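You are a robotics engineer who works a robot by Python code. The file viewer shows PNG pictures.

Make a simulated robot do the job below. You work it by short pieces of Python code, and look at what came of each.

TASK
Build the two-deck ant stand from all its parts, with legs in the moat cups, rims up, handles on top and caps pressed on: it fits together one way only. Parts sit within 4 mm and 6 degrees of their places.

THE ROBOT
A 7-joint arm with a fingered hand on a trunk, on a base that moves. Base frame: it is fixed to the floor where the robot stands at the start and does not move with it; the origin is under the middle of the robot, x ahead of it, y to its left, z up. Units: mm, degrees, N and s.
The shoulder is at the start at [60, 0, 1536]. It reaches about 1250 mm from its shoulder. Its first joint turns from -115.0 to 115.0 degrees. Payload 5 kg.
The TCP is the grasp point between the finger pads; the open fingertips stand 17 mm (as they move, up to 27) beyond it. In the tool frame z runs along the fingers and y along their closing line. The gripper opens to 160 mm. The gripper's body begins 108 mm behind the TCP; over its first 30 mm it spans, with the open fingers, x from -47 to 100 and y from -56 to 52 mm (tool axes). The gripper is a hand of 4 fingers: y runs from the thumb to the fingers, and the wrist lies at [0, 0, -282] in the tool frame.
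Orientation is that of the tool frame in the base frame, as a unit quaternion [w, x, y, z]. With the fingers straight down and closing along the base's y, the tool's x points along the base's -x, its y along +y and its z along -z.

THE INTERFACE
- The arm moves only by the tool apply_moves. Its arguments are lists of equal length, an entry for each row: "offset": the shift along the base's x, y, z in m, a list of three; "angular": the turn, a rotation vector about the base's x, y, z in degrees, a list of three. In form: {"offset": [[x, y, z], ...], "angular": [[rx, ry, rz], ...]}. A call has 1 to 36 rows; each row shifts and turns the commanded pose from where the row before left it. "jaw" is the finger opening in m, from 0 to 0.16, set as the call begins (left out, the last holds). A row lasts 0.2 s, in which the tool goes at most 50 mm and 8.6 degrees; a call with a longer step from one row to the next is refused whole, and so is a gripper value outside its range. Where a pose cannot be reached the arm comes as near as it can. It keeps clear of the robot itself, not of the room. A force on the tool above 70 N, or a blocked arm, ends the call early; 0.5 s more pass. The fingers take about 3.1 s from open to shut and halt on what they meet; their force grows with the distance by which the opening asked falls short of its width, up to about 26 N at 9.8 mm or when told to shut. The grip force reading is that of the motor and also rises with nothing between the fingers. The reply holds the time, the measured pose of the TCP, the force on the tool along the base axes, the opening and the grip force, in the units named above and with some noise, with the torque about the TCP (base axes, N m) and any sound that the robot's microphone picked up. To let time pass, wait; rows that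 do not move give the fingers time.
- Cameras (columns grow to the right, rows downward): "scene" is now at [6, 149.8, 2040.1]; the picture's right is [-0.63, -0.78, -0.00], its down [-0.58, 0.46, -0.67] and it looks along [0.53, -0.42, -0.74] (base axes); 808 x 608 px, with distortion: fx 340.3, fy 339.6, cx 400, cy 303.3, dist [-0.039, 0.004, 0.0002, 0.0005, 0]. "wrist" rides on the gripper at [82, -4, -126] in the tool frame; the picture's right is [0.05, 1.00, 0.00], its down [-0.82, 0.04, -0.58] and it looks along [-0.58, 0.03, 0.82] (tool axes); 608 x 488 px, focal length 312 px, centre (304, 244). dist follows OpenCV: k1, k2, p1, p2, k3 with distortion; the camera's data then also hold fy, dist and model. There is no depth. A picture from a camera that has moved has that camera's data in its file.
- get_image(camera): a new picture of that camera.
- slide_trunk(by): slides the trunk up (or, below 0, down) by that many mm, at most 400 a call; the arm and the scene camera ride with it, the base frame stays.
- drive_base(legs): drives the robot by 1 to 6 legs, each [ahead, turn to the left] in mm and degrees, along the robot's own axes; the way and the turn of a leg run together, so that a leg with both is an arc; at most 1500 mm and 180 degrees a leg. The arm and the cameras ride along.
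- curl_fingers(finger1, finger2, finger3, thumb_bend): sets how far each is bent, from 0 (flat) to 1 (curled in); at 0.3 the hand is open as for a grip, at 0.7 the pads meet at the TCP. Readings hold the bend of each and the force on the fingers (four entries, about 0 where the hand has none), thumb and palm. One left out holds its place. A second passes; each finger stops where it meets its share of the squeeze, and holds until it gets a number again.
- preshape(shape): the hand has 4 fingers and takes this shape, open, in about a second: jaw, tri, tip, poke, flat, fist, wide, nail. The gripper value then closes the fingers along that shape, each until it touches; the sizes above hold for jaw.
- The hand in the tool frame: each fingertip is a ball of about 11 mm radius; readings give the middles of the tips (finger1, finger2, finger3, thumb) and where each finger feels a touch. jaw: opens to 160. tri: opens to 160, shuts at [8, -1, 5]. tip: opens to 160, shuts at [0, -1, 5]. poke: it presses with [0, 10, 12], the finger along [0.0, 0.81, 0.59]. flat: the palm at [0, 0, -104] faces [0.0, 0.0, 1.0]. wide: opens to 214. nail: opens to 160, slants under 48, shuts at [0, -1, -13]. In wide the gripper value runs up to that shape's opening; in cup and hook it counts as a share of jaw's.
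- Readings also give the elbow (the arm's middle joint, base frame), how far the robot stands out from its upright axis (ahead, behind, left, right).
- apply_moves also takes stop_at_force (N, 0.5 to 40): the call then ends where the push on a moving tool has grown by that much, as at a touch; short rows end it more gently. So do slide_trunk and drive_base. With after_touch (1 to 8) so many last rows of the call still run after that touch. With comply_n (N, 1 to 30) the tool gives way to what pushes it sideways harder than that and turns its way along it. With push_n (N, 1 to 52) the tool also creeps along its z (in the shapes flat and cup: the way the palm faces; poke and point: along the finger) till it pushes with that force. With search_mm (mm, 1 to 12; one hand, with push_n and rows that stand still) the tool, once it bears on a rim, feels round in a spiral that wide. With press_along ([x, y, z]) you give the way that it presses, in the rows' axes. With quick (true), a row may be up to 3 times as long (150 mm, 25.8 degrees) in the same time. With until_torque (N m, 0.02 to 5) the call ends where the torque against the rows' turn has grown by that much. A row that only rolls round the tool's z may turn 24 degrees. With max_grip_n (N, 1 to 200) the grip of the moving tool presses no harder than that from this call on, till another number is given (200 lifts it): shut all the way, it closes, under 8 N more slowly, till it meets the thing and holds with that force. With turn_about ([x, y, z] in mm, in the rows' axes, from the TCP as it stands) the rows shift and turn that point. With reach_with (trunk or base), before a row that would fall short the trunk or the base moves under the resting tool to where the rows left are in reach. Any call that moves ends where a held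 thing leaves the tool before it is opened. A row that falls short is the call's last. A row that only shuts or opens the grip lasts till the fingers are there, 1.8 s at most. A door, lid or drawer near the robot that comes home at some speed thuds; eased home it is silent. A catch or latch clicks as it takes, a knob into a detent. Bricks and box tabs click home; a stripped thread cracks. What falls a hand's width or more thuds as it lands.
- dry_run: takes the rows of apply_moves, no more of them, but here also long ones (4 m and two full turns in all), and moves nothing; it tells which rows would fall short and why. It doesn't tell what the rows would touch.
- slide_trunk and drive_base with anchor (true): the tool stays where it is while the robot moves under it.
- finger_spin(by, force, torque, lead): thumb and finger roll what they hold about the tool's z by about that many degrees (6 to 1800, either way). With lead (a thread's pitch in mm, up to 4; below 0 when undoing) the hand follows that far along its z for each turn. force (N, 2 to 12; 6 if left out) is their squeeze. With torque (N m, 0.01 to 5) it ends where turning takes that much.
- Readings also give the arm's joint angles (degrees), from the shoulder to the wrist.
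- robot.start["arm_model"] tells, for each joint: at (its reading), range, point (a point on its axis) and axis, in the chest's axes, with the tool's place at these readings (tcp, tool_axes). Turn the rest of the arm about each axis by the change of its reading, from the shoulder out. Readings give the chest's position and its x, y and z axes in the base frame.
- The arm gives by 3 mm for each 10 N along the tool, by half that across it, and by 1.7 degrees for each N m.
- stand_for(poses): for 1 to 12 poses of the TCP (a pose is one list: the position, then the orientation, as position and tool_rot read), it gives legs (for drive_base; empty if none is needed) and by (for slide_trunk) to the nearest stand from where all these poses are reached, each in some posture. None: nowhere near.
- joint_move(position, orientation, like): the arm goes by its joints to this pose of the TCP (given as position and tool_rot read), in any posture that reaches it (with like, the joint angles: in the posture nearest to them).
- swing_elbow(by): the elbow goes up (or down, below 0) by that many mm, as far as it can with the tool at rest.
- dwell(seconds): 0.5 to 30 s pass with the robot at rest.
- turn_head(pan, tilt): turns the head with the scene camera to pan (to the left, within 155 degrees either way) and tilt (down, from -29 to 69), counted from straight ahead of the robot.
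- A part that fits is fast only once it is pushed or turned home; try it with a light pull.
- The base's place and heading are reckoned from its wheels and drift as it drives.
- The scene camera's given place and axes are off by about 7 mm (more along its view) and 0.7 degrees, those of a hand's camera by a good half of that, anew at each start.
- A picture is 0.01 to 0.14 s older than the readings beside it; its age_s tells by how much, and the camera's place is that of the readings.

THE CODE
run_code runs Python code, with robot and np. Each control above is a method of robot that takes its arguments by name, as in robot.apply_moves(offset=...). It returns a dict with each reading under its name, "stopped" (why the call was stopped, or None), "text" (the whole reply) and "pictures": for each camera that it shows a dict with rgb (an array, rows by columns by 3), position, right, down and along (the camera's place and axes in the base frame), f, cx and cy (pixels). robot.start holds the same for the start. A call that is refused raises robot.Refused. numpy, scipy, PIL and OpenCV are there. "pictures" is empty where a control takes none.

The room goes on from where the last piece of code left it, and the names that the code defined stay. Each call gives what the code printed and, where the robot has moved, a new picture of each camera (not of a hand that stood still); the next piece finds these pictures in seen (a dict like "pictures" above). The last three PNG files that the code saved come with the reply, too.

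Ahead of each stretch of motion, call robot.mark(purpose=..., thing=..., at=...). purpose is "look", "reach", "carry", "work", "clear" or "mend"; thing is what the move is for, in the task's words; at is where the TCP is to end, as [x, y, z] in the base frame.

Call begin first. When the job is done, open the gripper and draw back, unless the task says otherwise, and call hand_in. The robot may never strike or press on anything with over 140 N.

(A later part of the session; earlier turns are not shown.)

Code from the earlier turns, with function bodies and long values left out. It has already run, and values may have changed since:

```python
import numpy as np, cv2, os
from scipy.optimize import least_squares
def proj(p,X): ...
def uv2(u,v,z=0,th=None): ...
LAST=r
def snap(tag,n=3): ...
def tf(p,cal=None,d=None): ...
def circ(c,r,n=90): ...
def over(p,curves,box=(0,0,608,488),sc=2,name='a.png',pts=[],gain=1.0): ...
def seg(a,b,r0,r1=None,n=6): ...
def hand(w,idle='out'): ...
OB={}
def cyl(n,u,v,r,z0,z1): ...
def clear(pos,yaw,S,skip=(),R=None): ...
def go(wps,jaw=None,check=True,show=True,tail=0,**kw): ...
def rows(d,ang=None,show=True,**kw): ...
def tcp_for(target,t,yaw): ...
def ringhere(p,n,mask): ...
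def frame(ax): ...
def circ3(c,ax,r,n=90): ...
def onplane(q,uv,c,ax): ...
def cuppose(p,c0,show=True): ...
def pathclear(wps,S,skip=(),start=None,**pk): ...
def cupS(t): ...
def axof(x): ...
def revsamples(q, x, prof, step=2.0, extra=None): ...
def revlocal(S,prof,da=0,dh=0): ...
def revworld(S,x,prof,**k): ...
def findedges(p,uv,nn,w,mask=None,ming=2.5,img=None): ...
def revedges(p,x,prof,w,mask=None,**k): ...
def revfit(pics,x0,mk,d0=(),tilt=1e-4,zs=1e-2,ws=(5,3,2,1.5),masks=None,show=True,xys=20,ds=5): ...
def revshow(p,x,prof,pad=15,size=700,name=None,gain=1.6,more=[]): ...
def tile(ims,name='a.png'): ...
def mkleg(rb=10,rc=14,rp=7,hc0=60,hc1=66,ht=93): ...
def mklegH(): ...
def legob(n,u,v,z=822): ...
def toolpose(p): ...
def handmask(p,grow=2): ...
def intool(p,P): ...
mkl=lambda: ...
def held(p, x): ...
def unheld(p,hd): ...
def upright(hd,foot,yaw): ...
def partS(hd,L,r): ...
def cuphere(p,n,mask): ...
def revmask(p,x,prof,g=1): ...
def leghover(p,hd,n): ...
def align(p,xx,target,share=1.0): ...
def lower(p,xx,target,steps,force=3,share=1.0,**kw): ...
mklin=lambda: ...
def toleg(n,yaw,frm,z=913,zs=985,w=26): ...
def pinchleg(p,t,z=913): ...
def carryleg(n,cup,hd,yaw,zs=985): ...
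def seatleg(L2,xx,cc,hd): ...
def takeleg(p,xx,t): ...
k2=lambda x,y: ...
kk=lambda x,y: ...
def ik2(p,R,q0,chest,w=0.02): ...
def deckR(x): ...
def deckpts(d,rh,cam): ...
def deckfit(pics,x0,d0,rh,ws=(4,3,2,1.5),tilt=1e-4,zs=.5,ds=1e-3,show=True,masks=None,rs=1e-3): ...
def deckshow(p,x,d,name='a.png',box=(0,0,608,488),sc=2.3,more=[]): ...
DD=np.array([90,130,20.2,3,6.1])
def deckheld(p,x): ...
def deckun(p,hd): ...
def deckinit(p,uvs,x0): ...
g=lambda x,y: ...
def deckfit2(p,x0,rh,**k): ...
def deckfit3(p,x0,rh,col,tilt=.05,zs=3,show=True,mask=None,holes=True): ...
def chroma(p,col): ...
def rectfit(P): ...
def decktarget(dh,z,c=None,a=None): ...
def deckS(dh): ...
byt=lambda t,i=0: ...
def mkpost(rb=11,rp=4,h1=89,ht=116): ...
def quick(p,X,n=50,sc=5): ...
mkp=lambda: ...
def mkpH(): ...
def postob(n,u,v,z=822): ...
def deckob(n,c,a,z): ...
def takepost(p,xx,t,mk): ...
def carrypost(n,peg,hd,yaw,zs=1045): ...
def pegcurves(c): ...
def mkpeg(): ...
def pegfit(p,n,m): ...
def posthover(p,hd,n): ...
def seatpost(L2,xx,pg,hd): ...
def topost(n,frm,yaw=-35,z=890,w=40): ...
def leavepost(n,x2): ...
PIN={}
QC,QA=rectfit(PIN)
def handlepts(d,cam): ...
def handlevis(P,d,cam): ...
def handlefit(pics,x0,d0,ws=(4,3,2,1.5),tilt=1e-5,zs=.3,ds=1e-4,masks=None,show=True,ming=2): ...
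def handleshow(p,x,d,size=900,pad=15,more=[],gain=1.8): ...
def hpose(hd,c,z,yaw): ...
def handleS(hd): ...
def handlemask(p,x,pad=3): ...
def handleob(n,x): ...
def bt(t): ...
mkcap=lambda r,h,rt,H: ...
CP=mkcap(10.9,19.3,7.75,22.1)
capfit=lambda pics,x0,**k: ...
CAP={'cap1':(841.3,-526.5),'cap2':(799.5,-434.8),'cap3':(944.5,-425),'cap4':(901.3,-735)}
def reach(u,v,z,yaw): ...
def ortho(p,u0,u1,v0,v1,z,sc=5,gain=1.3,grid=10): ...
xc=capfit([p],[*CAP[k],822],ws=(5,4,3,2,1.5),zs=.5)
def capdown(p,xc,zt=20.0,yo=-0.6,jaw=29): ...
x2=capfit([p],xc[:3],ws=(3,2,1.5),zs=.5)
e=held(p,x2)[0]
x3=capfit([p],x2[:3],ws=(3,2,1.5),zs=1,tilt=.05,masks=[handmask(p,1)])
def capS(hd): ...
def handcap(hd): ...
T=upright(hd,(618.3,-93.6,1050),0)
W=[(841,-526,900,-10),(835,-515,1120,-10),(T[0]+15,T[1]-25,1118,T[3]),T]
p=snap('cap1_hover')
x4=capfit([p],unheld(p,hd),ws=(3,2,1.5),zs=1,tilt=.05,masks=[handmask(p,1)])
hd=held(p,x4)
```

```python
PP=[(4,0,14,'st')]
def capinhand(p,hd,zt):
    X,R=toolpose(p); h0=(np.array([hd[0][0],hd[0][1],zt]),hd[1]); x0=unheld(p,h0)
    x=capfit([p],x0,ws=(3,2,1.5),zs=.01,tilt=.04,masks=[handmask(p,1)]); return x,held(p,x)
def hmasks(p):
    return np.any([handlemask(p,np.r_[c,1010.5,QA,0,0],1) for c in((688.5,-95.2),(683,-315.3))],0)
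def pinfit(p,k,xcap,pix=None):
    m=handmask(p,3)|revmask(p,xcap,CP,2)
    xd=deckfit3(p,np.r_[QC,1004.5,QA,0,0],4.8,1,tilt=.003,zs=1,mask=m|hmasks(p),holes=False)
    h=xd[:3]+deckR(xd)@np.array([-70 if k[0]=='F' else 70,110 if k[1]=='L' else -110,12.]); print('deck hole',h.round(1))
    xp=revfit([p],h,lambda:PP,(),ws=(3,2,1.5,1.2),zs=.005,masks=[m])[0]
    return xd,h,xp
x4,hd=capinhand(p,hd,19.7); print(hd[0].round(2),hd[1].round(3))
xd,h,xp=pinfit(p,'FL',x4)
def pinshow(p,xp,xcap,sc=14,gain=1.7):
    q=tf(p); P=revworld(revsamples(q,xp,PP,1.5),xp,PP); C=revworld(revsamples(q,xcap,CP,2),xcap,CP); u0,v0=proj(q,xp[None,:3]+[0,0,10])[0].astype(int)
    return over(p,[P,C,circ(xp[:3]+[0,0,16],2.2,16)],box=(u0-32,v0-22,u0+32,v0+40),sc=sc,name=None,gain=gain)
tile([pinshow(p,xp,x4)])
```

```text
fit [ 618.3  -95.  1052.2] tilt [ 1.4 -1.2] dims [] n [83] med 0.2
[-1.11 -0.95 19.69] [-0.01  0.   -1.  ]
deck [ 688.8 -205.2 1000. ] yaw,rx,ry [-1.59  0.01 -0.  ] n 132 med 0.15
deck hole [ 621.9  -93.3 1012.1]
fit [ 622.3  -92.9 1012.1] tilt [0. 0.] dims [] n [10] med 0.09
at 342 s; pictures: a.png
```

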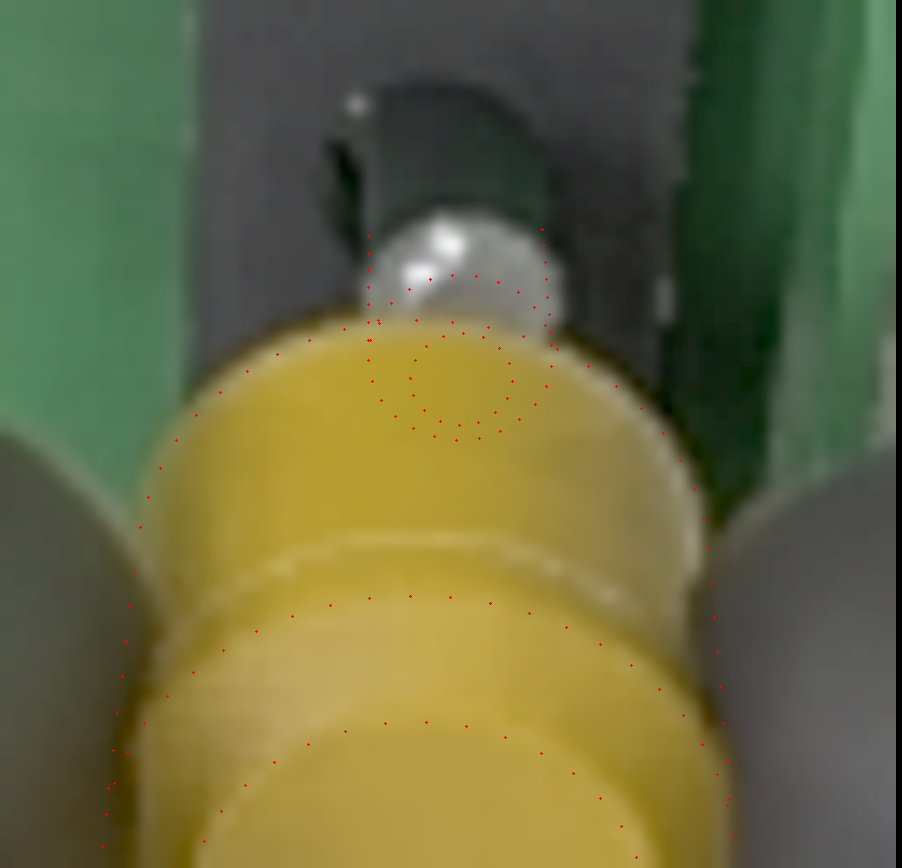

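```python
def deckfit4(p,x0,mask,ws=(3,2,1.5,1.2),zs=1.,show=True):
    q=tf(p); P,T=deckpts(DD,4.8,None); P=P[:280];T=T[:280]; x=np.array(x0,float); xp=x.copy()
    for w in ws:
        R=deckR(x); Xw=x[:3]+P@R.T; uv=proj(q,Xw); t=proj(q,Xw+.1*T@R.T)-uv; t/=np.linalg.norm(t,axis=1)[:,None]; nn=np.c_[-t[:,1],t[:,0]]
        e,ok,g_=findedges(p,uv,nn,w,mask); ok&=(Xw-q['position'])@q['along']>30; gw=np.clip(g_/12,.35,1)
        def f(y): return np.r_[((proj(q,y[:3]+P[ok]@deckR(y).T)-e[ok])*nn[ok]).sum(1)*gw[ok],(y[:2]-xp[:2])/5,(y[2]-xp[2])/zs,(y[4:6]-xp[4:6])/.003]
        o=least_squares(f,x,loss='cauchy',f_scale=w/4,x_scale='jac'); x=o.x
    if show: print('deck',x[:3].round(1),'yaw,rx,ry',np.degrees(x[3:]).round(2),'n',ok.sum(),'med',np.median(np.abs(o.fun)).round(2))
    return x
def pinfit(p,k,xcap):
    m=handmask(p,3)|revmask(p,xcap,CP,2)
    xd=deckfit4(p,np.r_[685.3,-205.8,1004.7,np.radians(-1.55),0,0],m|hmasks(p))
    h=xd[:3]+deckR(xd)@np.array([-70 if k[0]=='F' else 70,110 if k[1]=='L' else -110,12.]); print('deck hole',h.round(1))
    xp=revfit([p],h,lambda:PP,(),ws=(3,2,1.5,1.2),zs=.005,masks=[m])[0]
    return xd,h,xp
xd,h,xp=pinfit(p,'FL',x4)
tile([pinshow(p,xp,x4,sc=12),deckshow(p,xd,np.r_[DD,4.8],name=None,box=(0,130,360,380),sc=2.6)])
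```

```text
deck [ 684.4 -205.6 1003.2] yaw,rx,ry [-1.55  0.04 -0.  ] n 141 med 0.16
deck hole [ 617.4  -93.8 1015.2]
fit [ 618.1  -93.2 1015.2] tilt [-0.  0.] dims [] n [19] med 0.11
at 342 s; pictures: a.png
```

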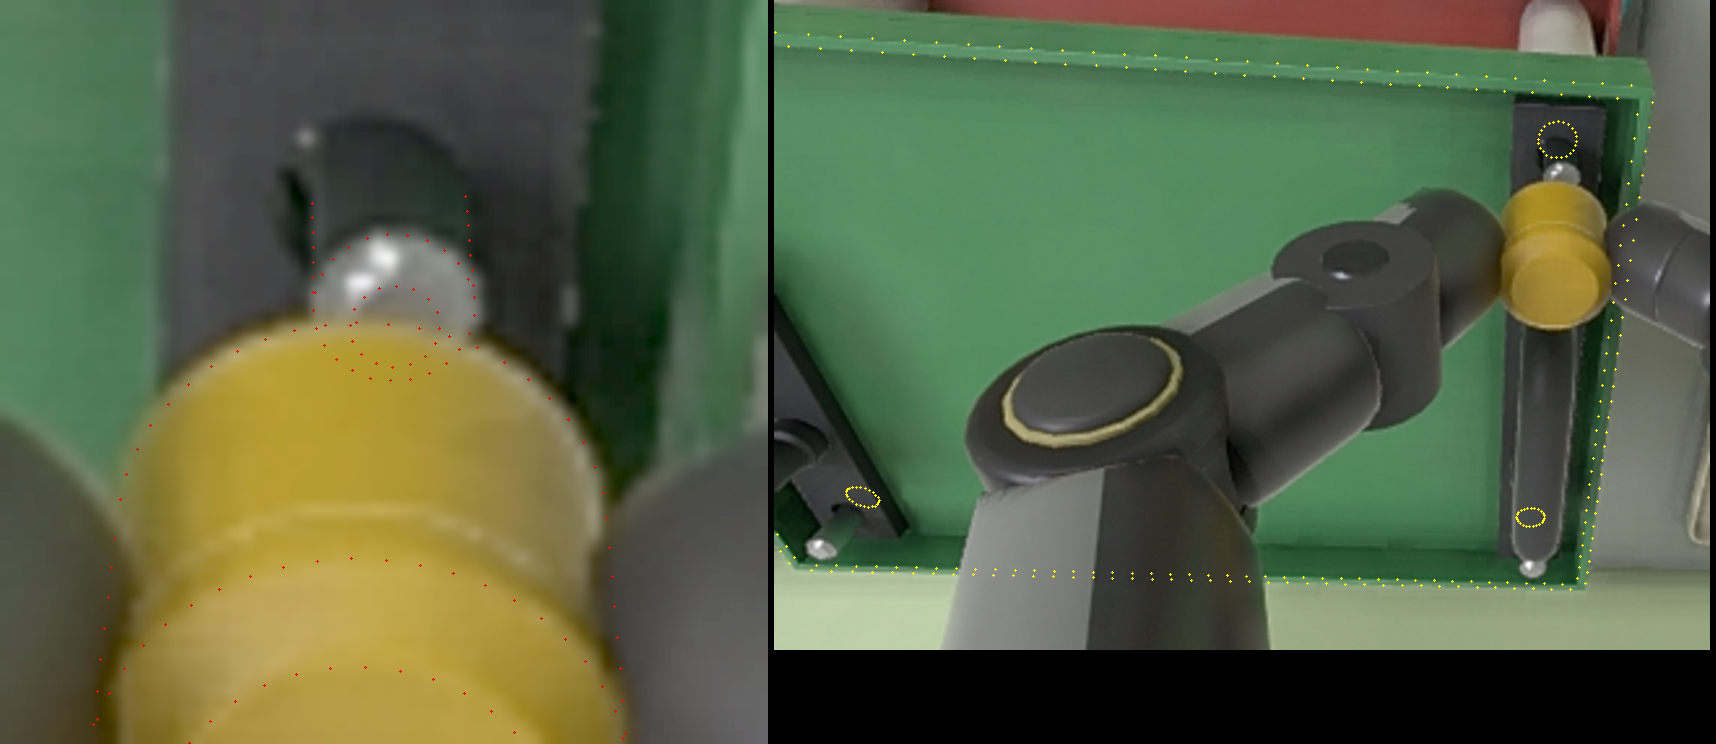

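```python
r=lower(p,x4,xp[:3],[6,6,5,3,2,2,2,2],force=4,share=.8)
p=snap('cap1_on'); x5,h5=capinhand(p,hd,19.7); print(h5[0].round(2),h5[1].round(3))
xd5=deckfit4(p,xd,handmask(p,3)|revmask(p,x5,CP,2)|hmasks(p)); print('cap bottom over plate',(x5[2]-xd5[2]-12).round(1))
tile([revshow(p,x5,CP,size=900,pad=40,gain=1.4)])
```

```text
align [-0.59  2.14 -0.03] [-0.92 -1.16  0.  ]
t 344.8 uvz [ 616.5  -89.9 1042.8] yaw -0.1 tilt 0.8 F [ 0.8 -0.7  1. ] M [ 0.    0.   -0.02] w 18.6 g 11.8 ff [0.0, 11.9, 0.1, 0.0, 10.5, 0.1] stop stopped in row 8: the force on the tool changed by as much as was asked; the commanded pose now lies on the row's line, as far along as the tool got
   q [-4.4, 38.6, 22.0, 131.0, -48.3, 17.5, -19.4] tips [[30.0, 94.8, 5.4], [0.3, 15.6, 6.9], [-30.5, 93.6, 3.6], [-0.2, -23.9, 2.6]]
    touch [None, [-0.6, 8.4, 6.1], None, [0.0, -13.1, 2.6]]
    joints allow a turn about the tool's z of [300.0, -170.0]
    stopped in row 8 the force on the tool changed by as much as was asked; the commanded pose now lies on the row's line, as far along as the tool got
fit [ 618.4  -92.3 1024.9] tilt [-1.1 -0.6] dims [] n [89] med 0.28
[-1.51 -1.27 19.7 ] [ 0.01  0.   -1.  ]
deck [ 685.6 -205.1 1004. ] yaw,rx,ry [-1.47  0.05 -0.01] n 126 med 0.18
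cap bottom over plate 8.8
at 345 s; pictures: scene, wrist, a.png
```

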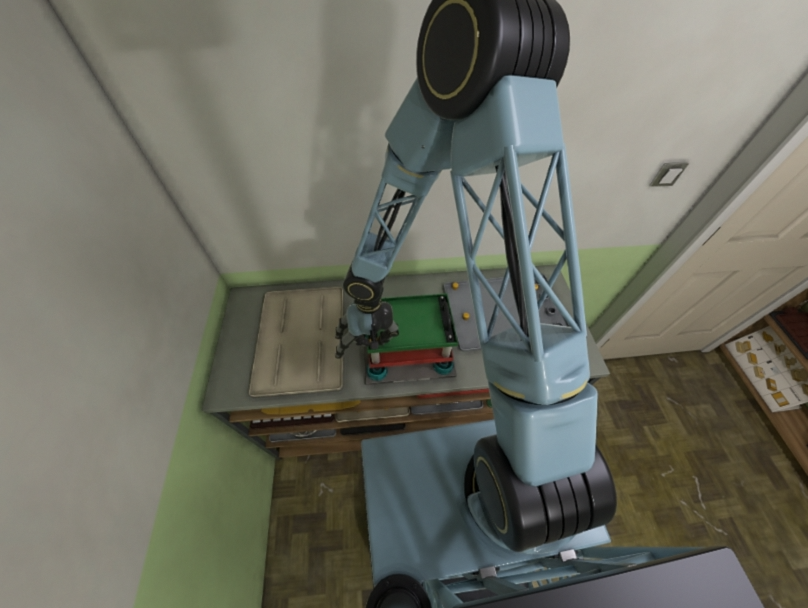

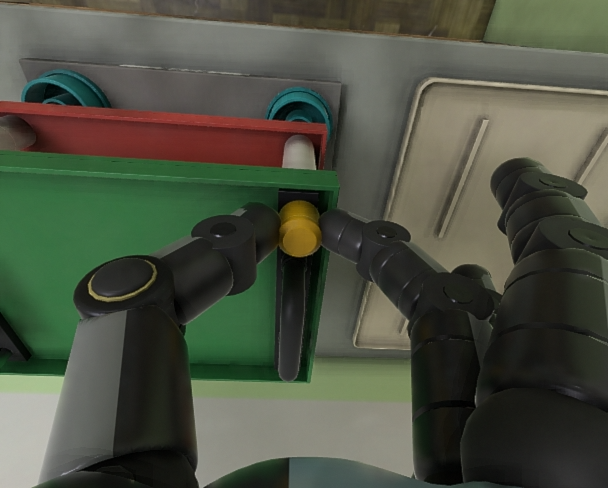

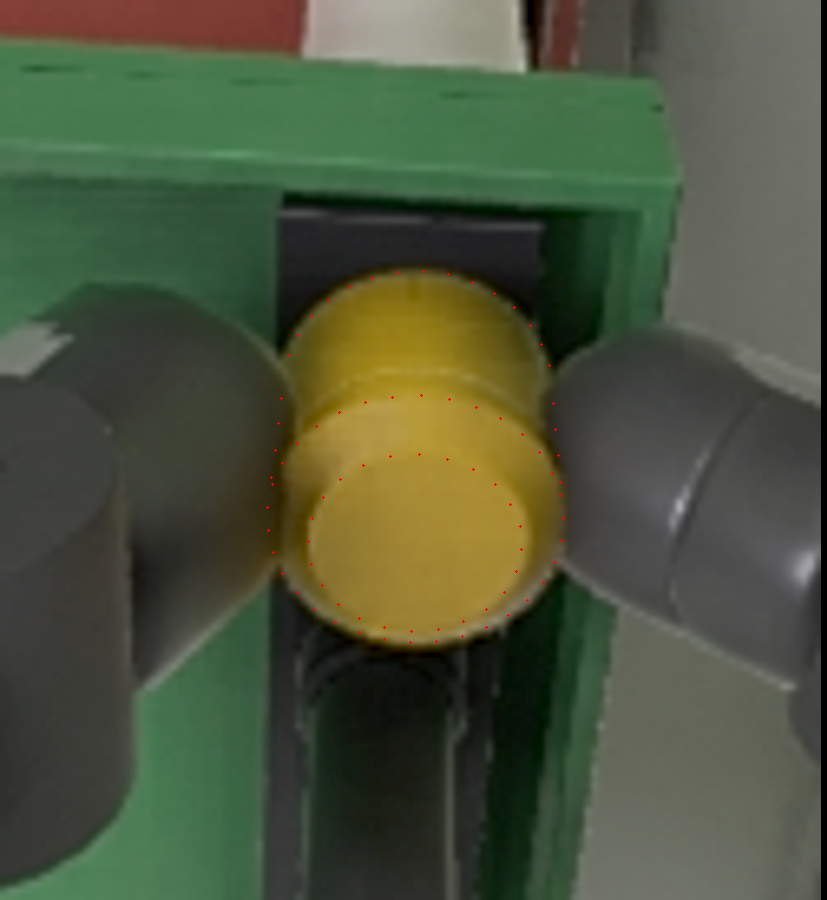

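```python
robot.mark(purpose='work',thing='cap',at=uv2(617.5,-92,1056).tolist())
r=rows([[0,0,0]],jaw=30)
p=snap('cap1_rel'); 
def capseat(p,xguess,zs=3):
    m=handmask(p,1); xd=deckfit4(p,np.r_[685.3,-205.6,1004.3,np.radians(-1.5),0,0],handmask(p,3)|revmask(p,xguess,CP,4)|hmasks(p))
    x=capfit([p],xguess,ws=(4,3,2,1.5),zs=zs,tilt=.01,masks=[m]); print('cap bottom over plate',(x[2]-xd[2]-12).round(1),'in tool',held(p,x)[0].round(1)); return x,xd
x6,xd6=capseat(p,x5)
tile([revshow(p,x6,CP,size=900,pad=40,gain=1.4)])
```

```text
t 346.3 uvz [ 616.3  -89.6 1042.4] yaw -0.1 tilt 0.8 F [1.  0.8 0.5] M [-0.01 -0.    0.01] w 31.0 g 0.0 ff [0.0, 0.1, 0.0, 0.0, 0.0, 0.0] stop None
   q [-4.4, 38.7, 22.0, 131.0, -48.3, 17.5, -19.4] tips [[29.7, 116.6, -8.8], [0.2, 26.0, 5.6], [-30.0, 115.8, -8.1], [0.0, -27.5, 4.7]]
    mean force [0.09, -0.68, 0.82]
    joints allow a turn about the tool's z of [300.0, -170.0]
   meas-cmd [-0.2  0.3 -0.4] [-0.    0.03  0.01]
deck [ 685.7 -204.5 1004.2] yaw,rx,ry [-1.59 -0.    0.01] n 133 med 0.21
fit [ 618.1  -93.2 1025.4] tilt [2.1 1.1] dims [] n [87] med 0.25
cap bottom over plate 9.2 in tool [-1.3 -2.5 18.7]
at 346 s; pictures: scene, wrist, a.png
```

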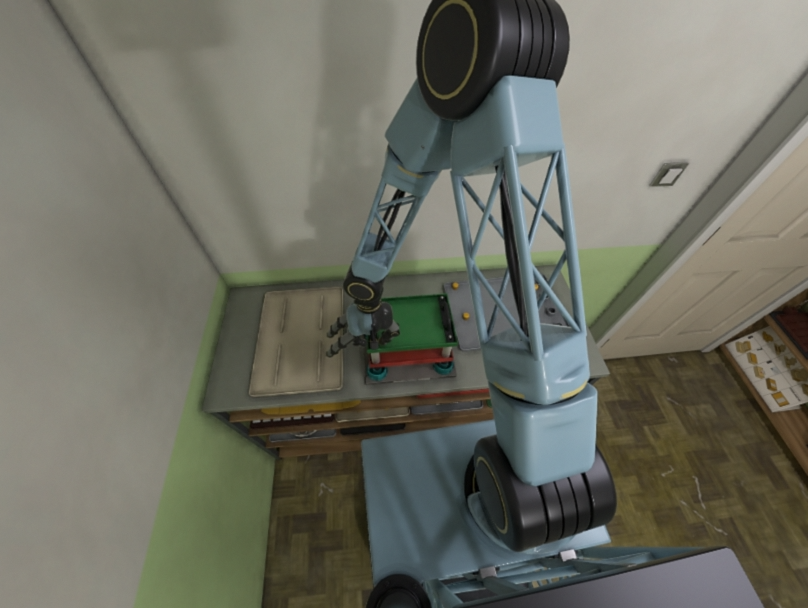

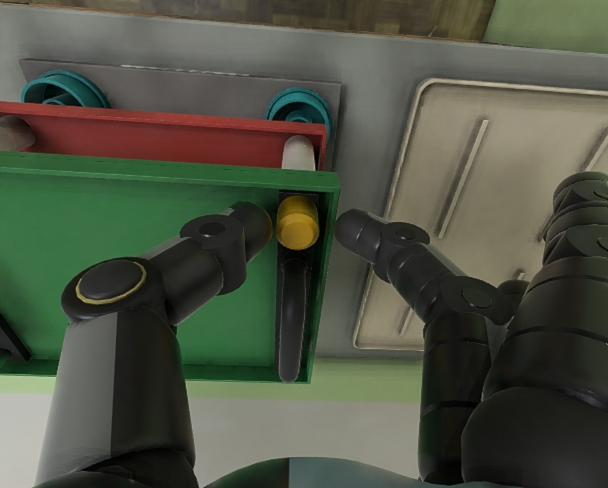

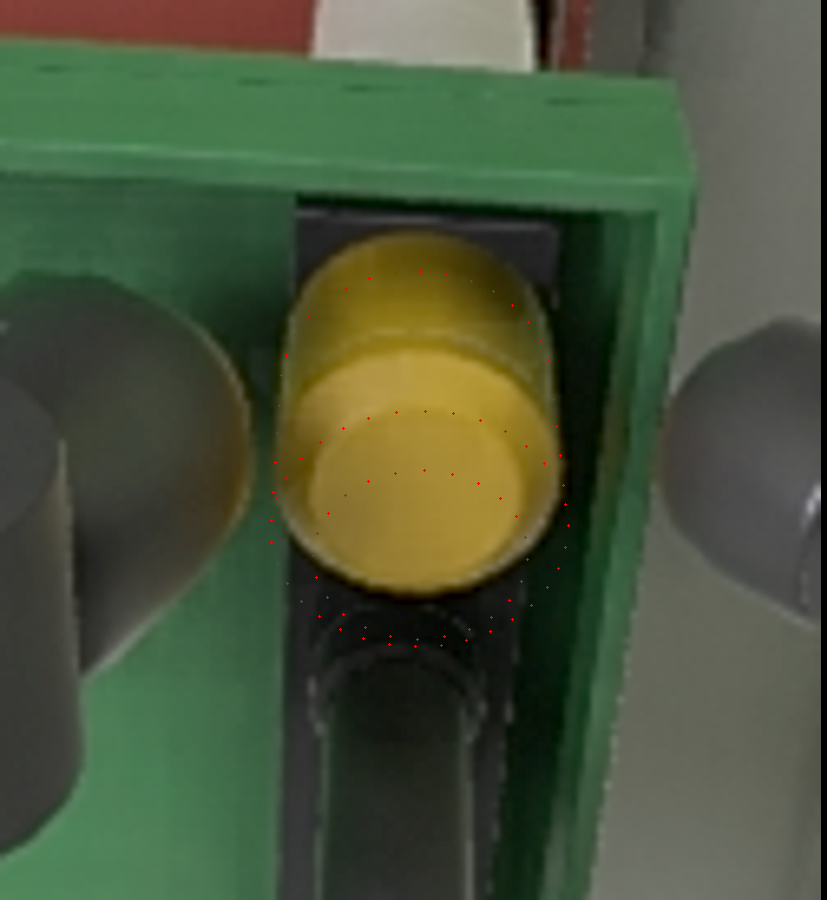

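```python
def yellow(p):
    I=p['rgb'].astype(float); return np.clip((np.minimum(I[...,0],I[...,1]*1.3)-I[...,2])/(I.sum(2)+30)*3,0,1)
def capseat(p,k,show=True,off=None):
    m=handmask(p,1); x0=np.r_[685.3,-205.6,1004.3,np.radians(-1.5),0,0]
    loc=np.array([-70 if k[0]=='F' else 70,110 if k[1]=='L' else -110,12.])
    g=np.r_[x0[:3]+deckR(x0)@loc,0,0]
    xd=deckfit4(p,x0,handmask(p,3)|revmask(p,g,[(12,0,32)],3)|hmasks(p),show=show)
    h=xd[:3]+deckR(xd)@(loc+[.5,.5,0]); Y=yellow(p)>.5; best=[]
    for dz in np.arange(-2,14,1.):
        M=revmask(p,np.r_[h+[0,0,dz],0,0],CP,0); M2=revmask(p,np.r_[h,0,0],[(16,-3,38)],0); best.append(((M&Y).sum()/((M|Y)&M2).sum(),dz))
    dz=max(best)[1]
    x=capfit([p],np.r_[h+[0,0,dz],0,0],ws=(3,2,1.5,1.2),zs=3,xys=.25,tilt=.01,masks=[m],show=show)
    print(k,'coarse',dz,'cap bottom over plate',(x[2]-h[2]).round(1),'off pin',(x[:2]-h[:2]).round(1),'in tool',held(p,x)[0].round(1)); return x,xd
x6,xd6=capseat(p,'FL')
tile([revshow(p,x6,CP,size=800,pad=30,gain=1.4)])
```

```text
deck [ 685.7 -204.5 1004.2] yaw,rx,ry [-1.59 -0.    0.01] n 133 med 0.21
fit [ 618.1  -93.1 1018.9] tilt [-0.2 -0.1] dims [] n [124] med 0.12
FL coarse 1.0 cap bottom over plate 2.7 off pin [-1.2 -1. ] in tool [-1.4 -2.4 25.3]
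at 346 s; pictures: a.png
```

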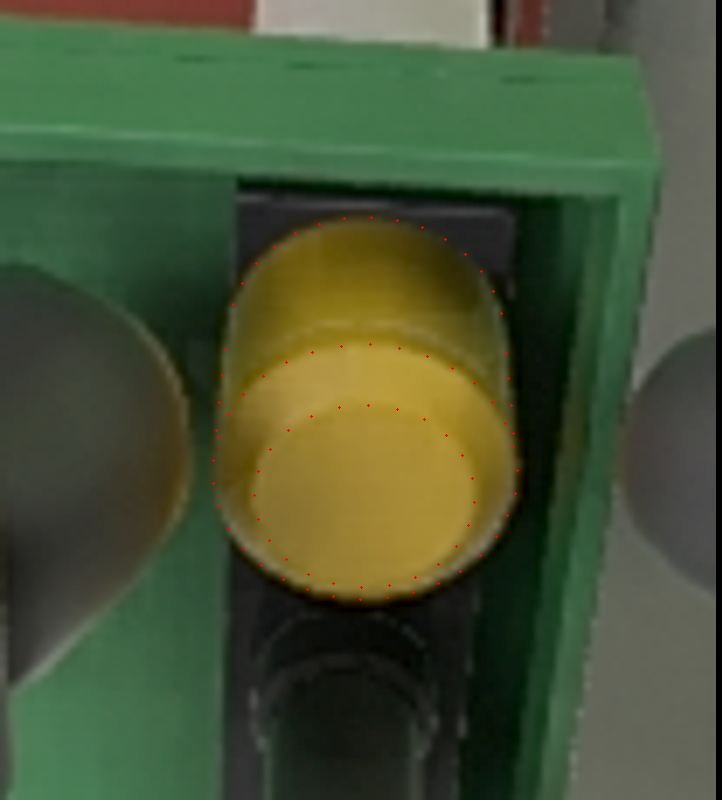

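```python
r=rows([[1.4,-1,11],[0,0,11]])
r=rows([[0,0,0]],jaw=0,max_grip_n=15)
pa=snap('cap1_prepress')
r=rows([[0,0,0]]*8,push_n=20)
print(r['text'][-700:] if 'sound' in r['text'] or 'click' in r['text'] else 'no sound', [k for k in r if k not in LAST or 'sound' in k])
p=snap('cap1_press')
tile([over(pa,[],box=(240,160,360,290),sc=5,name=None,gain=1.4),over(p,[],box=(240,160,360,290),sc=5,name=None,gain=1.4)])
```

```text
t 347.2 uvz [ 616.7  -89.8 1064. ] yaw -0.1 tilt 0.8 F [-0.4  0.2  0.3] M [-0.01  0.03  0.  ] w 29.9 g 0.0 ff [0.0, 0.1, 0.1, 0.0, 0.1, 0.1] stop None
   q [-1.5, 36.5, 25.3, 131.3, -45.8, 20.1, -22.0] tips [[30.0, 124.5, -13.6], [-0.4, 25.2, 5.2], [-29.6, 120.2, -10.1], [0.0, -27.5, 4.7]]
    joints allow a turn about the tool's z of [300.0, -170.0]
   meas-cmd [-0.8  0.6 -0.8] [-0.15 -0.02  0.  ]
t 348.9 uvz [ 616.6  -89.4 1064.1] yaw -0.1 tilt 0.8 F [-0.1  0.4  0.5] M [0. 0. 0.] w 0.1 g 13.0 ff [0.0, 0.0, 0.1, 0.1, 0.0, 0.1] stop None
   q [-1.4, 36.6, 25.4, 131.3, -45.8, 20.1, -22.0] tips [[29.6, 123.0, -12.5], [0.1, 8.0, 7.3], [-29.7, 121.1, -12.2], [0.2, -12.0, 4.0]]
    mean force [-0.18, 0.03, 0.16]
    joints allow a turn about the tool's z of [300.0, -170.0]
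   meas-cmd [-0.6  0.6 -0.3] [-0.07  0.01 -0.  ]
t 351.0 uvz [ 616.4  -88.8 1056.8] yaw 0.0 tilt 0.8 F [-0.3  1.7 19. ] M [ 0.13 -0.02 -0.01] w 0.1 g 4.9 ff [0.0, 29.9, 0.0, 0.0, 0.0, 0.0] stop None
   q [-3.1, 37.3, 23.7, 131.1, -46.9, 19.0, -20.8] tips [[29.4, 104.8, -1.5], [0.6, 6.4, 5.3], [-29.1, 105.2, 0.4], [0.2, -12.0, 4.0]]
    mean force [0.19, 1.66, 15.43]
    touch [None, [0.2, 1.0, 13.2], None, None]
    joints allow a turn about the tool's z of [300.0, -170.0]
    heard snap
no sound []
at 351 s; pictures: scene, wrist, a.png
```

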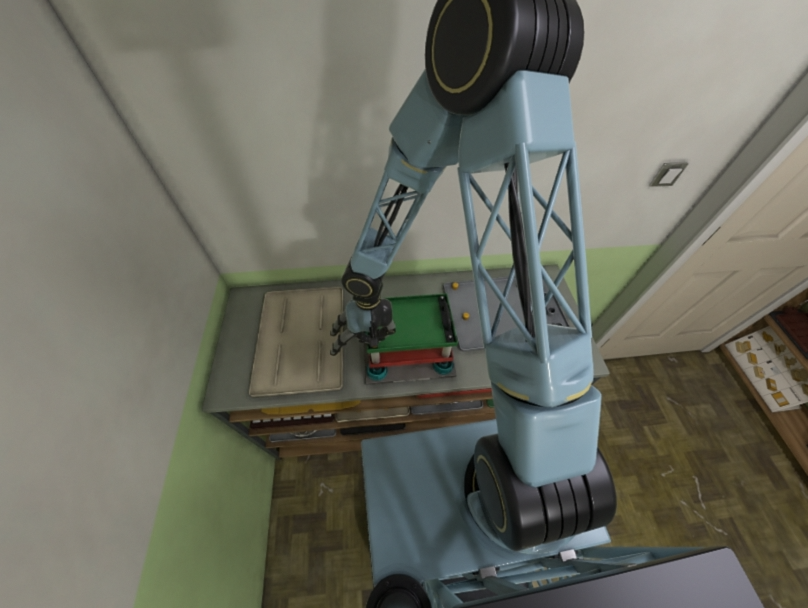

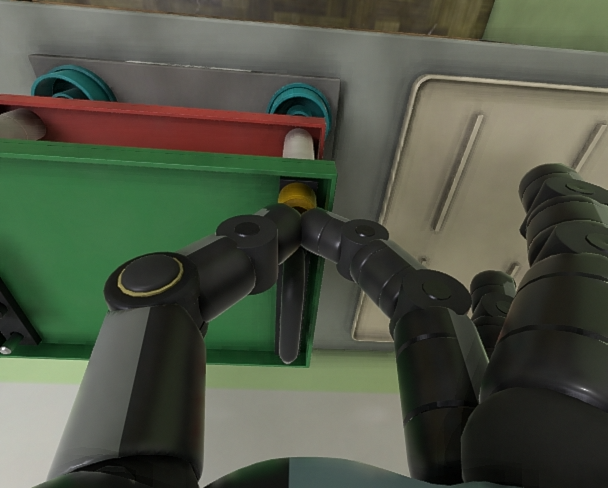

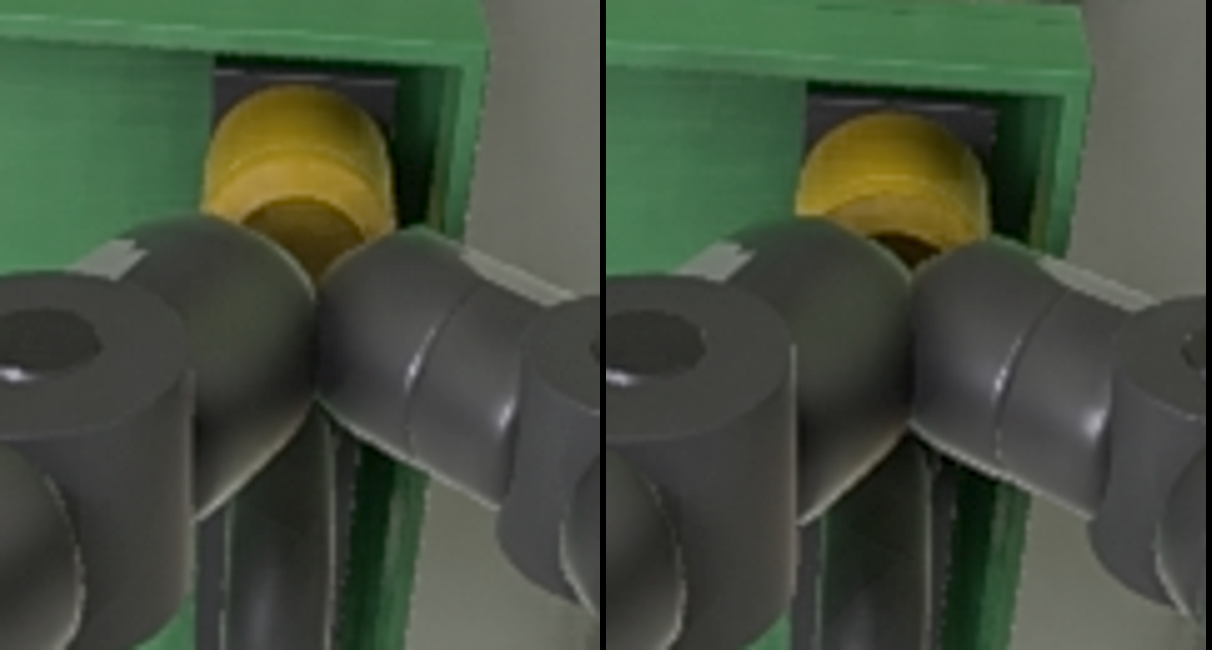

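```python
cyl('capFL',618.3,-93.3,11,1016,1039)
robot.mark(purpose='clear',thing='cap',at=uv2(620,-95,1110).tolist())
k='cap3'; yaw=0
W=[(617,-91,1118,yaw),(935,-415,1112,yaw),(*CAP[k],1000,yaw),(*CAP[k],880,yaw)]
pathclear(W,hand(30,'both'),blend=35,skip=('capFL',))
print(clear((*CAP[k],842.5),0,handcap(hd)[:-3],skip=(k,)),clear((*CAP[k],842.5),0,hand(29,'out'),skip=(k,)))
r=rows([[0,0,5],[0,0,10]],show=False)
pz=snap('cap1_done')
robot.mark(purpose='reach',thing='cap',at=uv2(*CAP[k],842.8).tolist())
r=go(W,jaw=29,blend=35)
p=snap('cap3_above'); xc=capfit([p],[*CAP[k],822],ws=(5,4,3,2,1.5),zs=.5); print(held(p,xc)[0].round(2))
x6,xd6=capseat(pz,'FL')
tile([revshow(p,xc,CP,size=600,pad=60,gain=1.2,more=[np.array(OB['tray'])[80:100][:,[0,1,4]]]),revshow(pz,x6,CP,size=600,pad=25,gain=1.4)])
```

```text
rows 19 clearance (19.0, 'pinFL', [617.0, -89.0, 1062.0])
(6.4, 'tray') (3.7, 'tray')
t 356.2 uvz [ 944.  -424.3  881.6] yaw 0.2 tilt 0.2 F [-0.3  0.7 -0.1] M [ 0.02 -0.    0.  ] w 28.8 g 0.0 ff [0.0, 0.0, 0.1, 0.0, 0.0, 0.0] stop None
   q [27.9, 72.5, 26.9, 78.3, -42.5, 39.5, -72.2] tips [[30.3, 124.0, -14.4], [0.0, 25.1, 5.0], [-29.8, 124.3, -15.2], [-0.4, -27.3, 3.8]]
    joints allow a turn about the tool's z of [310.0, -110.0]
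   meas-cmd [-0.3  0.5  2. ] [0.09 0.13 0.09]
fit [ 942.6 -424.8  822.6] tilt [-0. -0.] dims [] n [122] med 0.12
[ 1.65 -0.13 59.85]
deck [ 685.5 -205.2 1002.9] yaw,rx,ry [-1.46 -0.01 -0.01] n 129 med 0.2
fit [ 618.8  -91.8 1011.7] tilt [-0.  0.] dims [] n [64] med 0.2
FL coarse -2.0 cap bottom over plate -3.2 off pin [-0.   1.2] in tool [-1.2 -1.2 52.5]
at 356 s; pictures: scene, wrist, a.png
```

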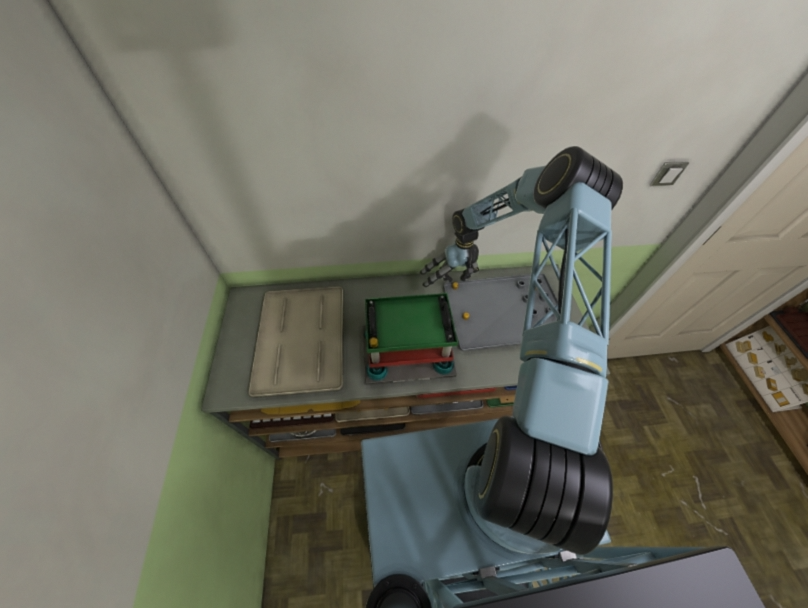

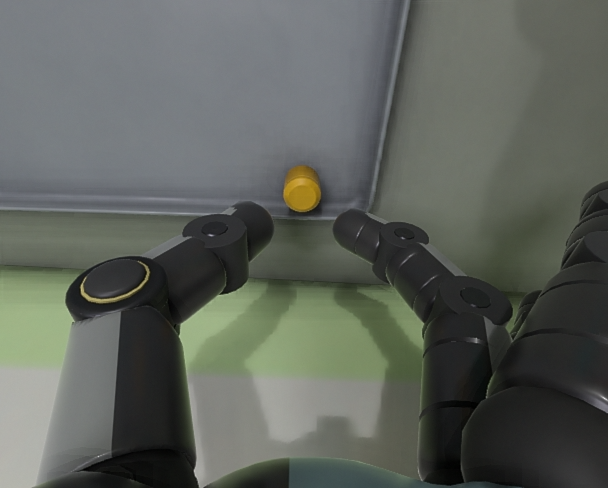

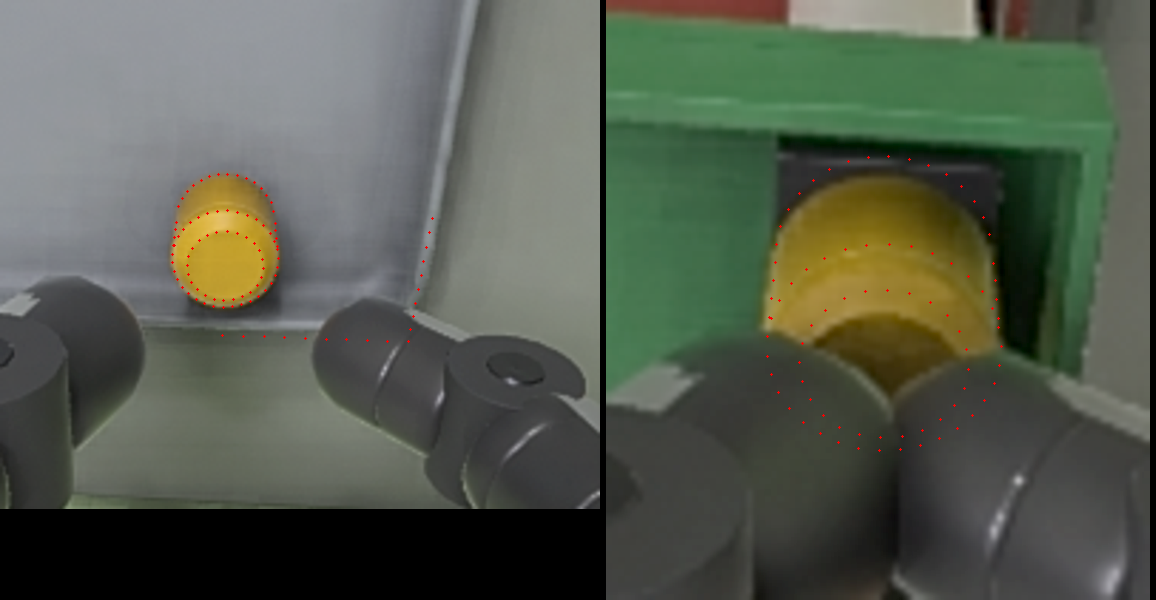

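```python
def pickcap(p,xc,tag,zt=20.6):
    r=capdown(p,xc,zt=zt,jaw=None)
    p=snap(tag+'_pre'); x2=capfit([p],xc[:3],ws=(3,2,1.5),zs=.5,masks=[handmask(p,1)]); e=held(p,x2)[0]; print('in tool',e.round(2))
    if not(abs(e[0])<1.6 and abs(e[1]+.6)<1.8 and 18.5<e[2]<22.3): 
        tile([revshow(p,x2,CP,size=500,pad=25,gain=1.2)]); return p,x2,None
    r=rows([[0,0,0]]*6,jaw=0,max_grip_n=12)
    p=snap(tag+'_grip'); x3,hd=capinhand(p,held(p,x2),19.9); print(hd[0].round(2),hd[1].round(3))
    tile([revshow(p,x3,CP,size=500,pad=25,gain=1.2)]); return p,x3,hd
p,x3,hd=pickcap(p,xc,'cap3')
```

```text
move [ -1.74   0.53 -39.24]
t 357.4 uvz [ 941.8 -423.7  842.1] yaw 0.2 tilt 0.2 F [-0.8 -1.1  1.3] M [-0.04 -0.04 -0.03] w 28.9 g 0.1 ff [0.0, 0.1, 0.0, 0.0, 2.0, 0.0] stop None
   q [27.1, 75.9, 25.6, 76.2, -43.1, 37.7, -72.2] tips [[30.3, 124.0, -14.4], [0.0, 25.1, 5.0], [-29.8, 124.3, -15.2], [-0.4, -27.3, 3.8]]
    touch [None, None, None, [-1.1, -29.7, 18.8]]
    joints allow a turn about the tool's z of [310.0, -110.0]
   meas-cmd [-0.1 -0.1  1.3] [-0.01 -0.06  0.09]
fit [ 943.1 -423.9  823. ] tilt [-0.  0.] dims [] n [123] med 0.19
in tool [ 0.02  1.   20.96]
t 359.4 uvz [ 941.8 -423.6  841.7] yaw 0.2 tilt 0.0 F [ 0.8 -1.1  1.8] M [-0.04 -0.01 -0.02] w 18.0 g 12.0 ff [0.0, 11.5, 0.1, 0.1, 12.8, 0.0] stop None
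   q [27.1, 75.9, 25.6, 76.2, -43.1, 37.7, -72.1] tips [[29.9, 98.9, 2.9], [-0.2, 18.4, 6.1], [-30.1, 98.8, 2.8], [-0.1, -20.9, 4.1]]
    mean force [-0.32, -0.63, 1.95]
    touch [None, [-0.8, 10.9, 5.3], None, [-0.6, -11.6, 5.0]]
    joints allow a turn about the tool's z of [310.0, -110.0]
   meas-cmd [-0.1  0.1  0.2] [-0.06 -0.08  0.06]
fit [ 943.3 -424.3  823.6] tilt [-0.8  1.5] dims [] n [88] med 0.2
[-0.25  0.43 19.9 ] [ 0.01  0.03 -1.  ]
at 359 s; pictures: scene, wrist, a.png
```

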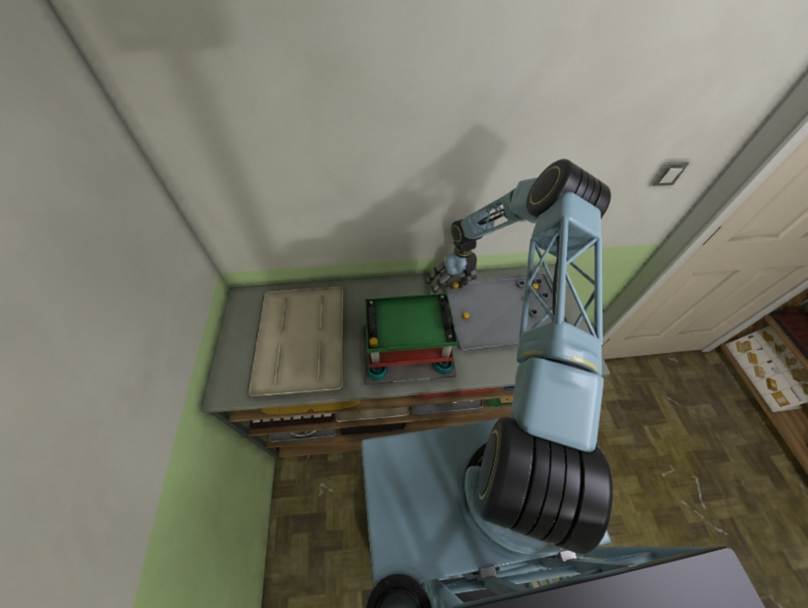

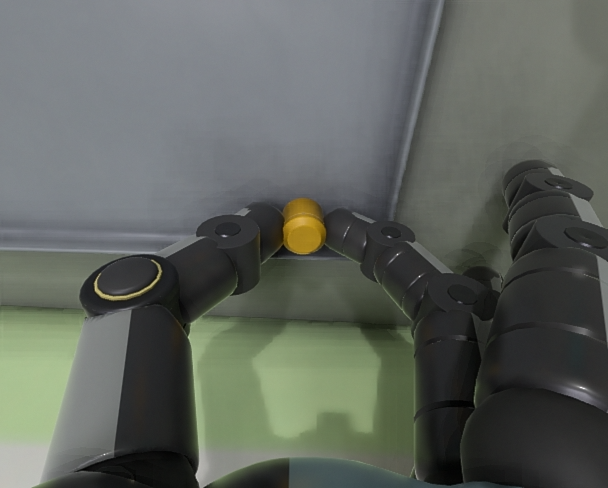

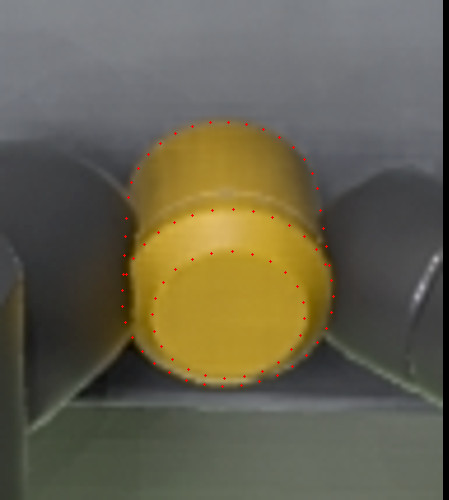

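```python
OB.pop('cap3',None)
robot.mark(purpose='carry',thing='cap',at=uv2(*PIN['BL'][:2],1043).tolist())
W=[(941,-424,900,0),(925,-405,1060,0),(860,-250,1115,0),(765,-105,1112,0),(758.3,-97,1072,0)]
pathclear(W,handcap(hd),blend=40,skip=('tray',))
r=go(W,blend=40)
def hoverlook(tag,k,hd):
    p=snap(tag+'_hover'); x4,hd=capinhand(p,hd,19.9); print(hd[0].round(2),hd[1].round(3))
    xd,h,xp=pinfit(p,k,x4); print('offset',(xp[:2]-x4[:2]).round(1),'gap',(x4[2]-xp[2]-16).round(1))
    tile([pinshow(p,xp,x4,sc=13)]); return p,x4,hd,xp
p,x4,hd,xp=hoverlook('cap3','BL',hd)
```

```text
rows 16 clearance (16.0, 'hL', [758.0, -97.0, 1072.0])
t 363.1 uvz [ 757.8  -96.7 1071.9] yaw -0.3 tilt 0.2 F [-1.1  0.9  0.2] M [0.   0.02 0.02] w 18.0 g 12.2 ff [0.1, 11.3, 0.0, 0.0, 11.1, 0.1] stop None
   q [6.7, 44.6, 30.8, 112.5, -39.8, 34.0, -36.8] tips [[30.1, 94.3, 4.8], [-0.2, 18.4, 6.1], [-29.8, 97.0, 3.7], [-0.1, -20.9, 4.1]]
    touch [None, [-0.6, 10.4, 4.8], None, [-0.2, -11.2, 3.3]]
    joints allow a turn about the tool's z of [300.0, -160.0]
   meas-cmd [-1.1 -0.6 -0.2] [-0.08  0.19 -0.28]
fit [ 756.2  -97.9 1051.8] tilt [1.1 1.4] dims [] n [87] med 0.26
[ 0.3   0.54 19.9 ] [-0.02  0.02 -1.  ]
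deck [ 683.7 -204.8 1004.6] yaw,rx,ry [-1.3   0.01  0.  ] n 78 med 0.2
deck hole [ 756.1  -96.5 1016.6]
fit [ 757.2  -96.  1016.6] tilt [-0.  0.] dims [] n [11] med 0.07
offset [1.1 2. ] gap 19.2
at 363 s; pictures: scene, wrist, a.png
```

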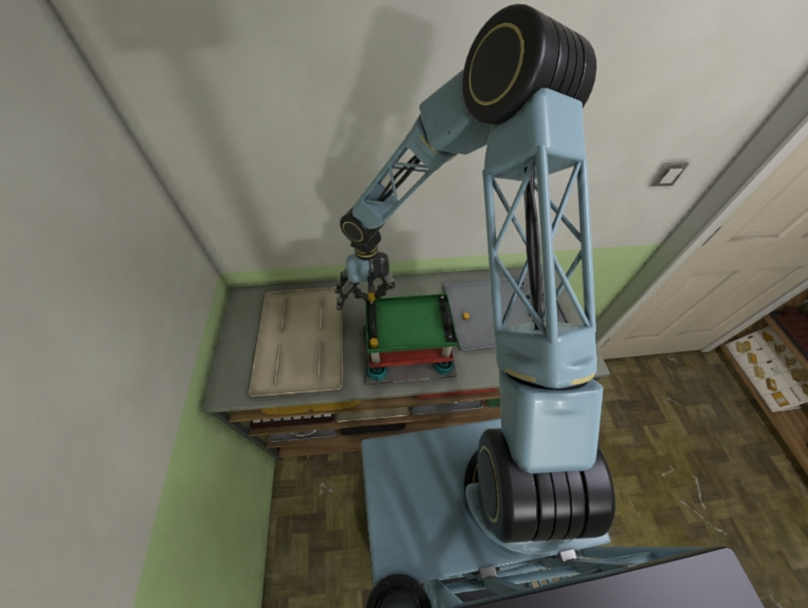

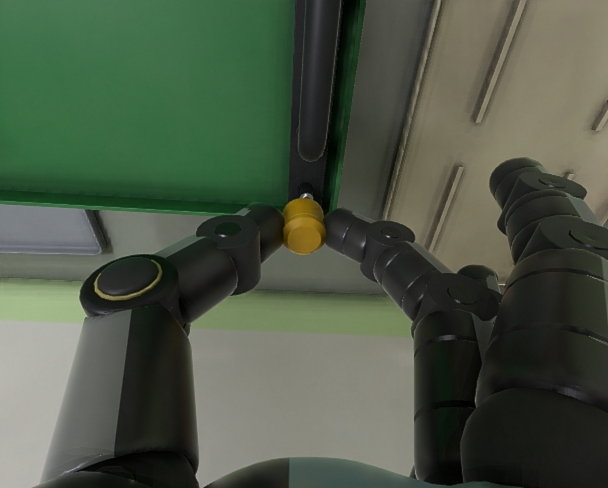

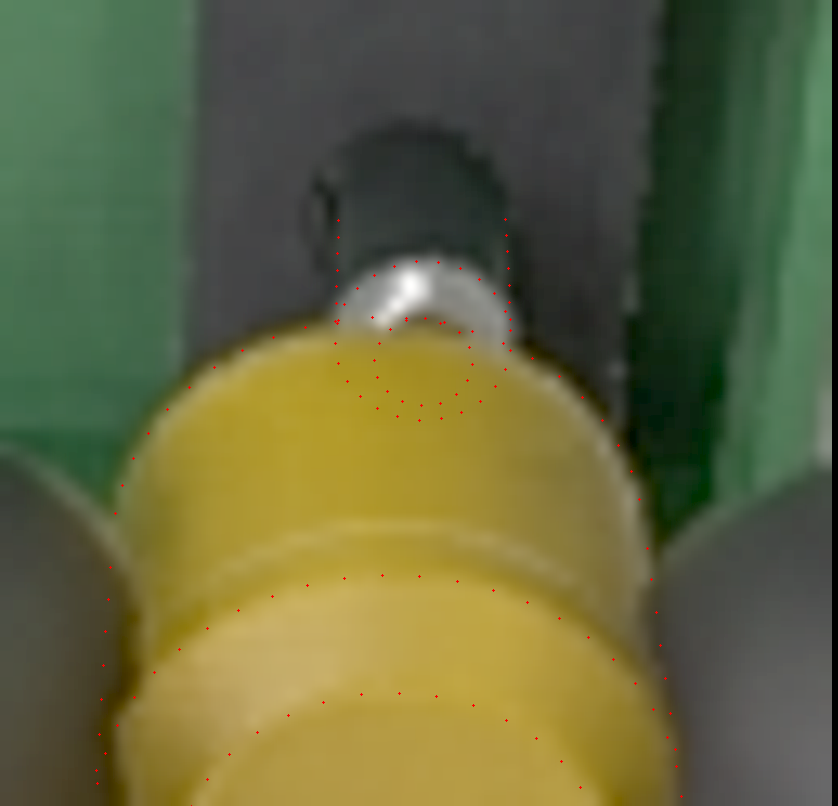

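```python
def capon(p,x4,xp,hd,tag,k):
    gap=x4[2]-xp[2]-16; st=[(gap-3)*.35,(gap-3)*.4,(gap-3)*.25,3,2.5,2,2]
    r=lower(p,x4,xp[:3],st,force=4,share=.7)
    p=snap(tag+'_on'); x5,h5=capinhand(p,hd,19.9); print(h5[0].round(2),h5[1].round(3))
    xd5=deckfit4(p,np.r_[685,-205.6,1004.3,np.radians(-1.5),0,0],handmask(p,3)|revmask(p,x5,CP,2)|hmasks(p)); ov=x5[2]-xd5[2]-12; print('cap bottom over plate',ov.round(1))
    if r['stopped'] or ov>12 or np.linalg.norm(h5[0]-hd[0])>1.5:
        tile([revshow(p,x5,CP,size=800,pad=40,gain=1.4)]); return p,None
    r=rows([[0,0,0]],jaw=30)
    p=snap(tag+'_rel'); x6,xd6=capseat(p,k); tile([revshow(p,x6,CP,size=800,pad=30,gain=1.4)]); return p,x6
p,x6=capon(p,x4,xp,hd,'cap3','BL')
```

```text
align [ 0.81  1.62 -0.01] [ 0.98 -0.75  0.  ]
t 365.1 uvz [ 760.   -96.8 1045.2] yaw -0.3 tilt 1.0 F [-0.1  0.7  0.7] M [-0.01  0.04  0.03] w 18.0 g 11.7 ff [0.1, 11.4, 0.0, 0.0, 11.0, 0.0] stop None
   q [5.2, 46.5, 28.4, 112.7, -41.8, 30.3, -35.2] tips [[30.1, 94.3, 4.8], [-0.2, 18.4, 6.1], [-29.8, 97.0, 3.7], [-0.1, -20.9, 4.1]]
    touch [None, [-1.0, 11.5, 4.5], None, [-0.4, -10.9, 3.1]]
    joints allow a turn about the tool's z of [300.0, -160.0]
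   meas-cmd [ 2.  -1.1 -0.4] [-0.23 -0.1  -0.25]
fit [ 761.   -95.8 1026.4] tilt [0.6 0.6] dims [] n [89] med 0.23
[ 0.42  0.59 19.9 ] [-0.03  0.02 -1.  ]
deck [ 686.6 -205.8 1004.2] yaw,rx,ry [-1.65 -0.    0.01] n 54 med 0.19
cap bottom over plate 10.1
t 366.6 uvz [ 760.   -96.7 1045. ] yaw -0.3 tilt 1.1 F [ 1.2  0.2 -0.3] M [-0.01 -0.02 -0.02] w 31.7 g 0.0 ff [0.1, 0.1, 0.0, 0.1, 0.0, 0.1] stop None
   q [5.1, 46.5, 28.4, 112.7, -41.8, 30.3, -35.1] tips [[30.3, 122.9, -14.0], [-0.1, 26.4, 5.5], [-30.3, 115.3, -7.3], [-0.4, -27.9, 4.2]]
    mean force [-0.03, 0.09, 0.03]
    joints allow a turn about the tool's z of [300.0, -160.0]
   meas-cmd [ 1.1 -0.4 -0.4] [-0.09 -0.06 -0.13]
deck [ 686.5 -205.9 1004.2] yaw,rx,ry [-1.51  0.    0.  ] n 52 med 0.18
fit [ 759.6  -95.7 1018.4] tilt [-0.4 -0. ] dims [] n [120] med 0.15
BL coarse 2.0 cap bottom over plate 2.2 off pin [-0.3  1.6] in tool [ 2.   0.5 27.7]
at 367 s; pictures: scene, wrist, a.png
```

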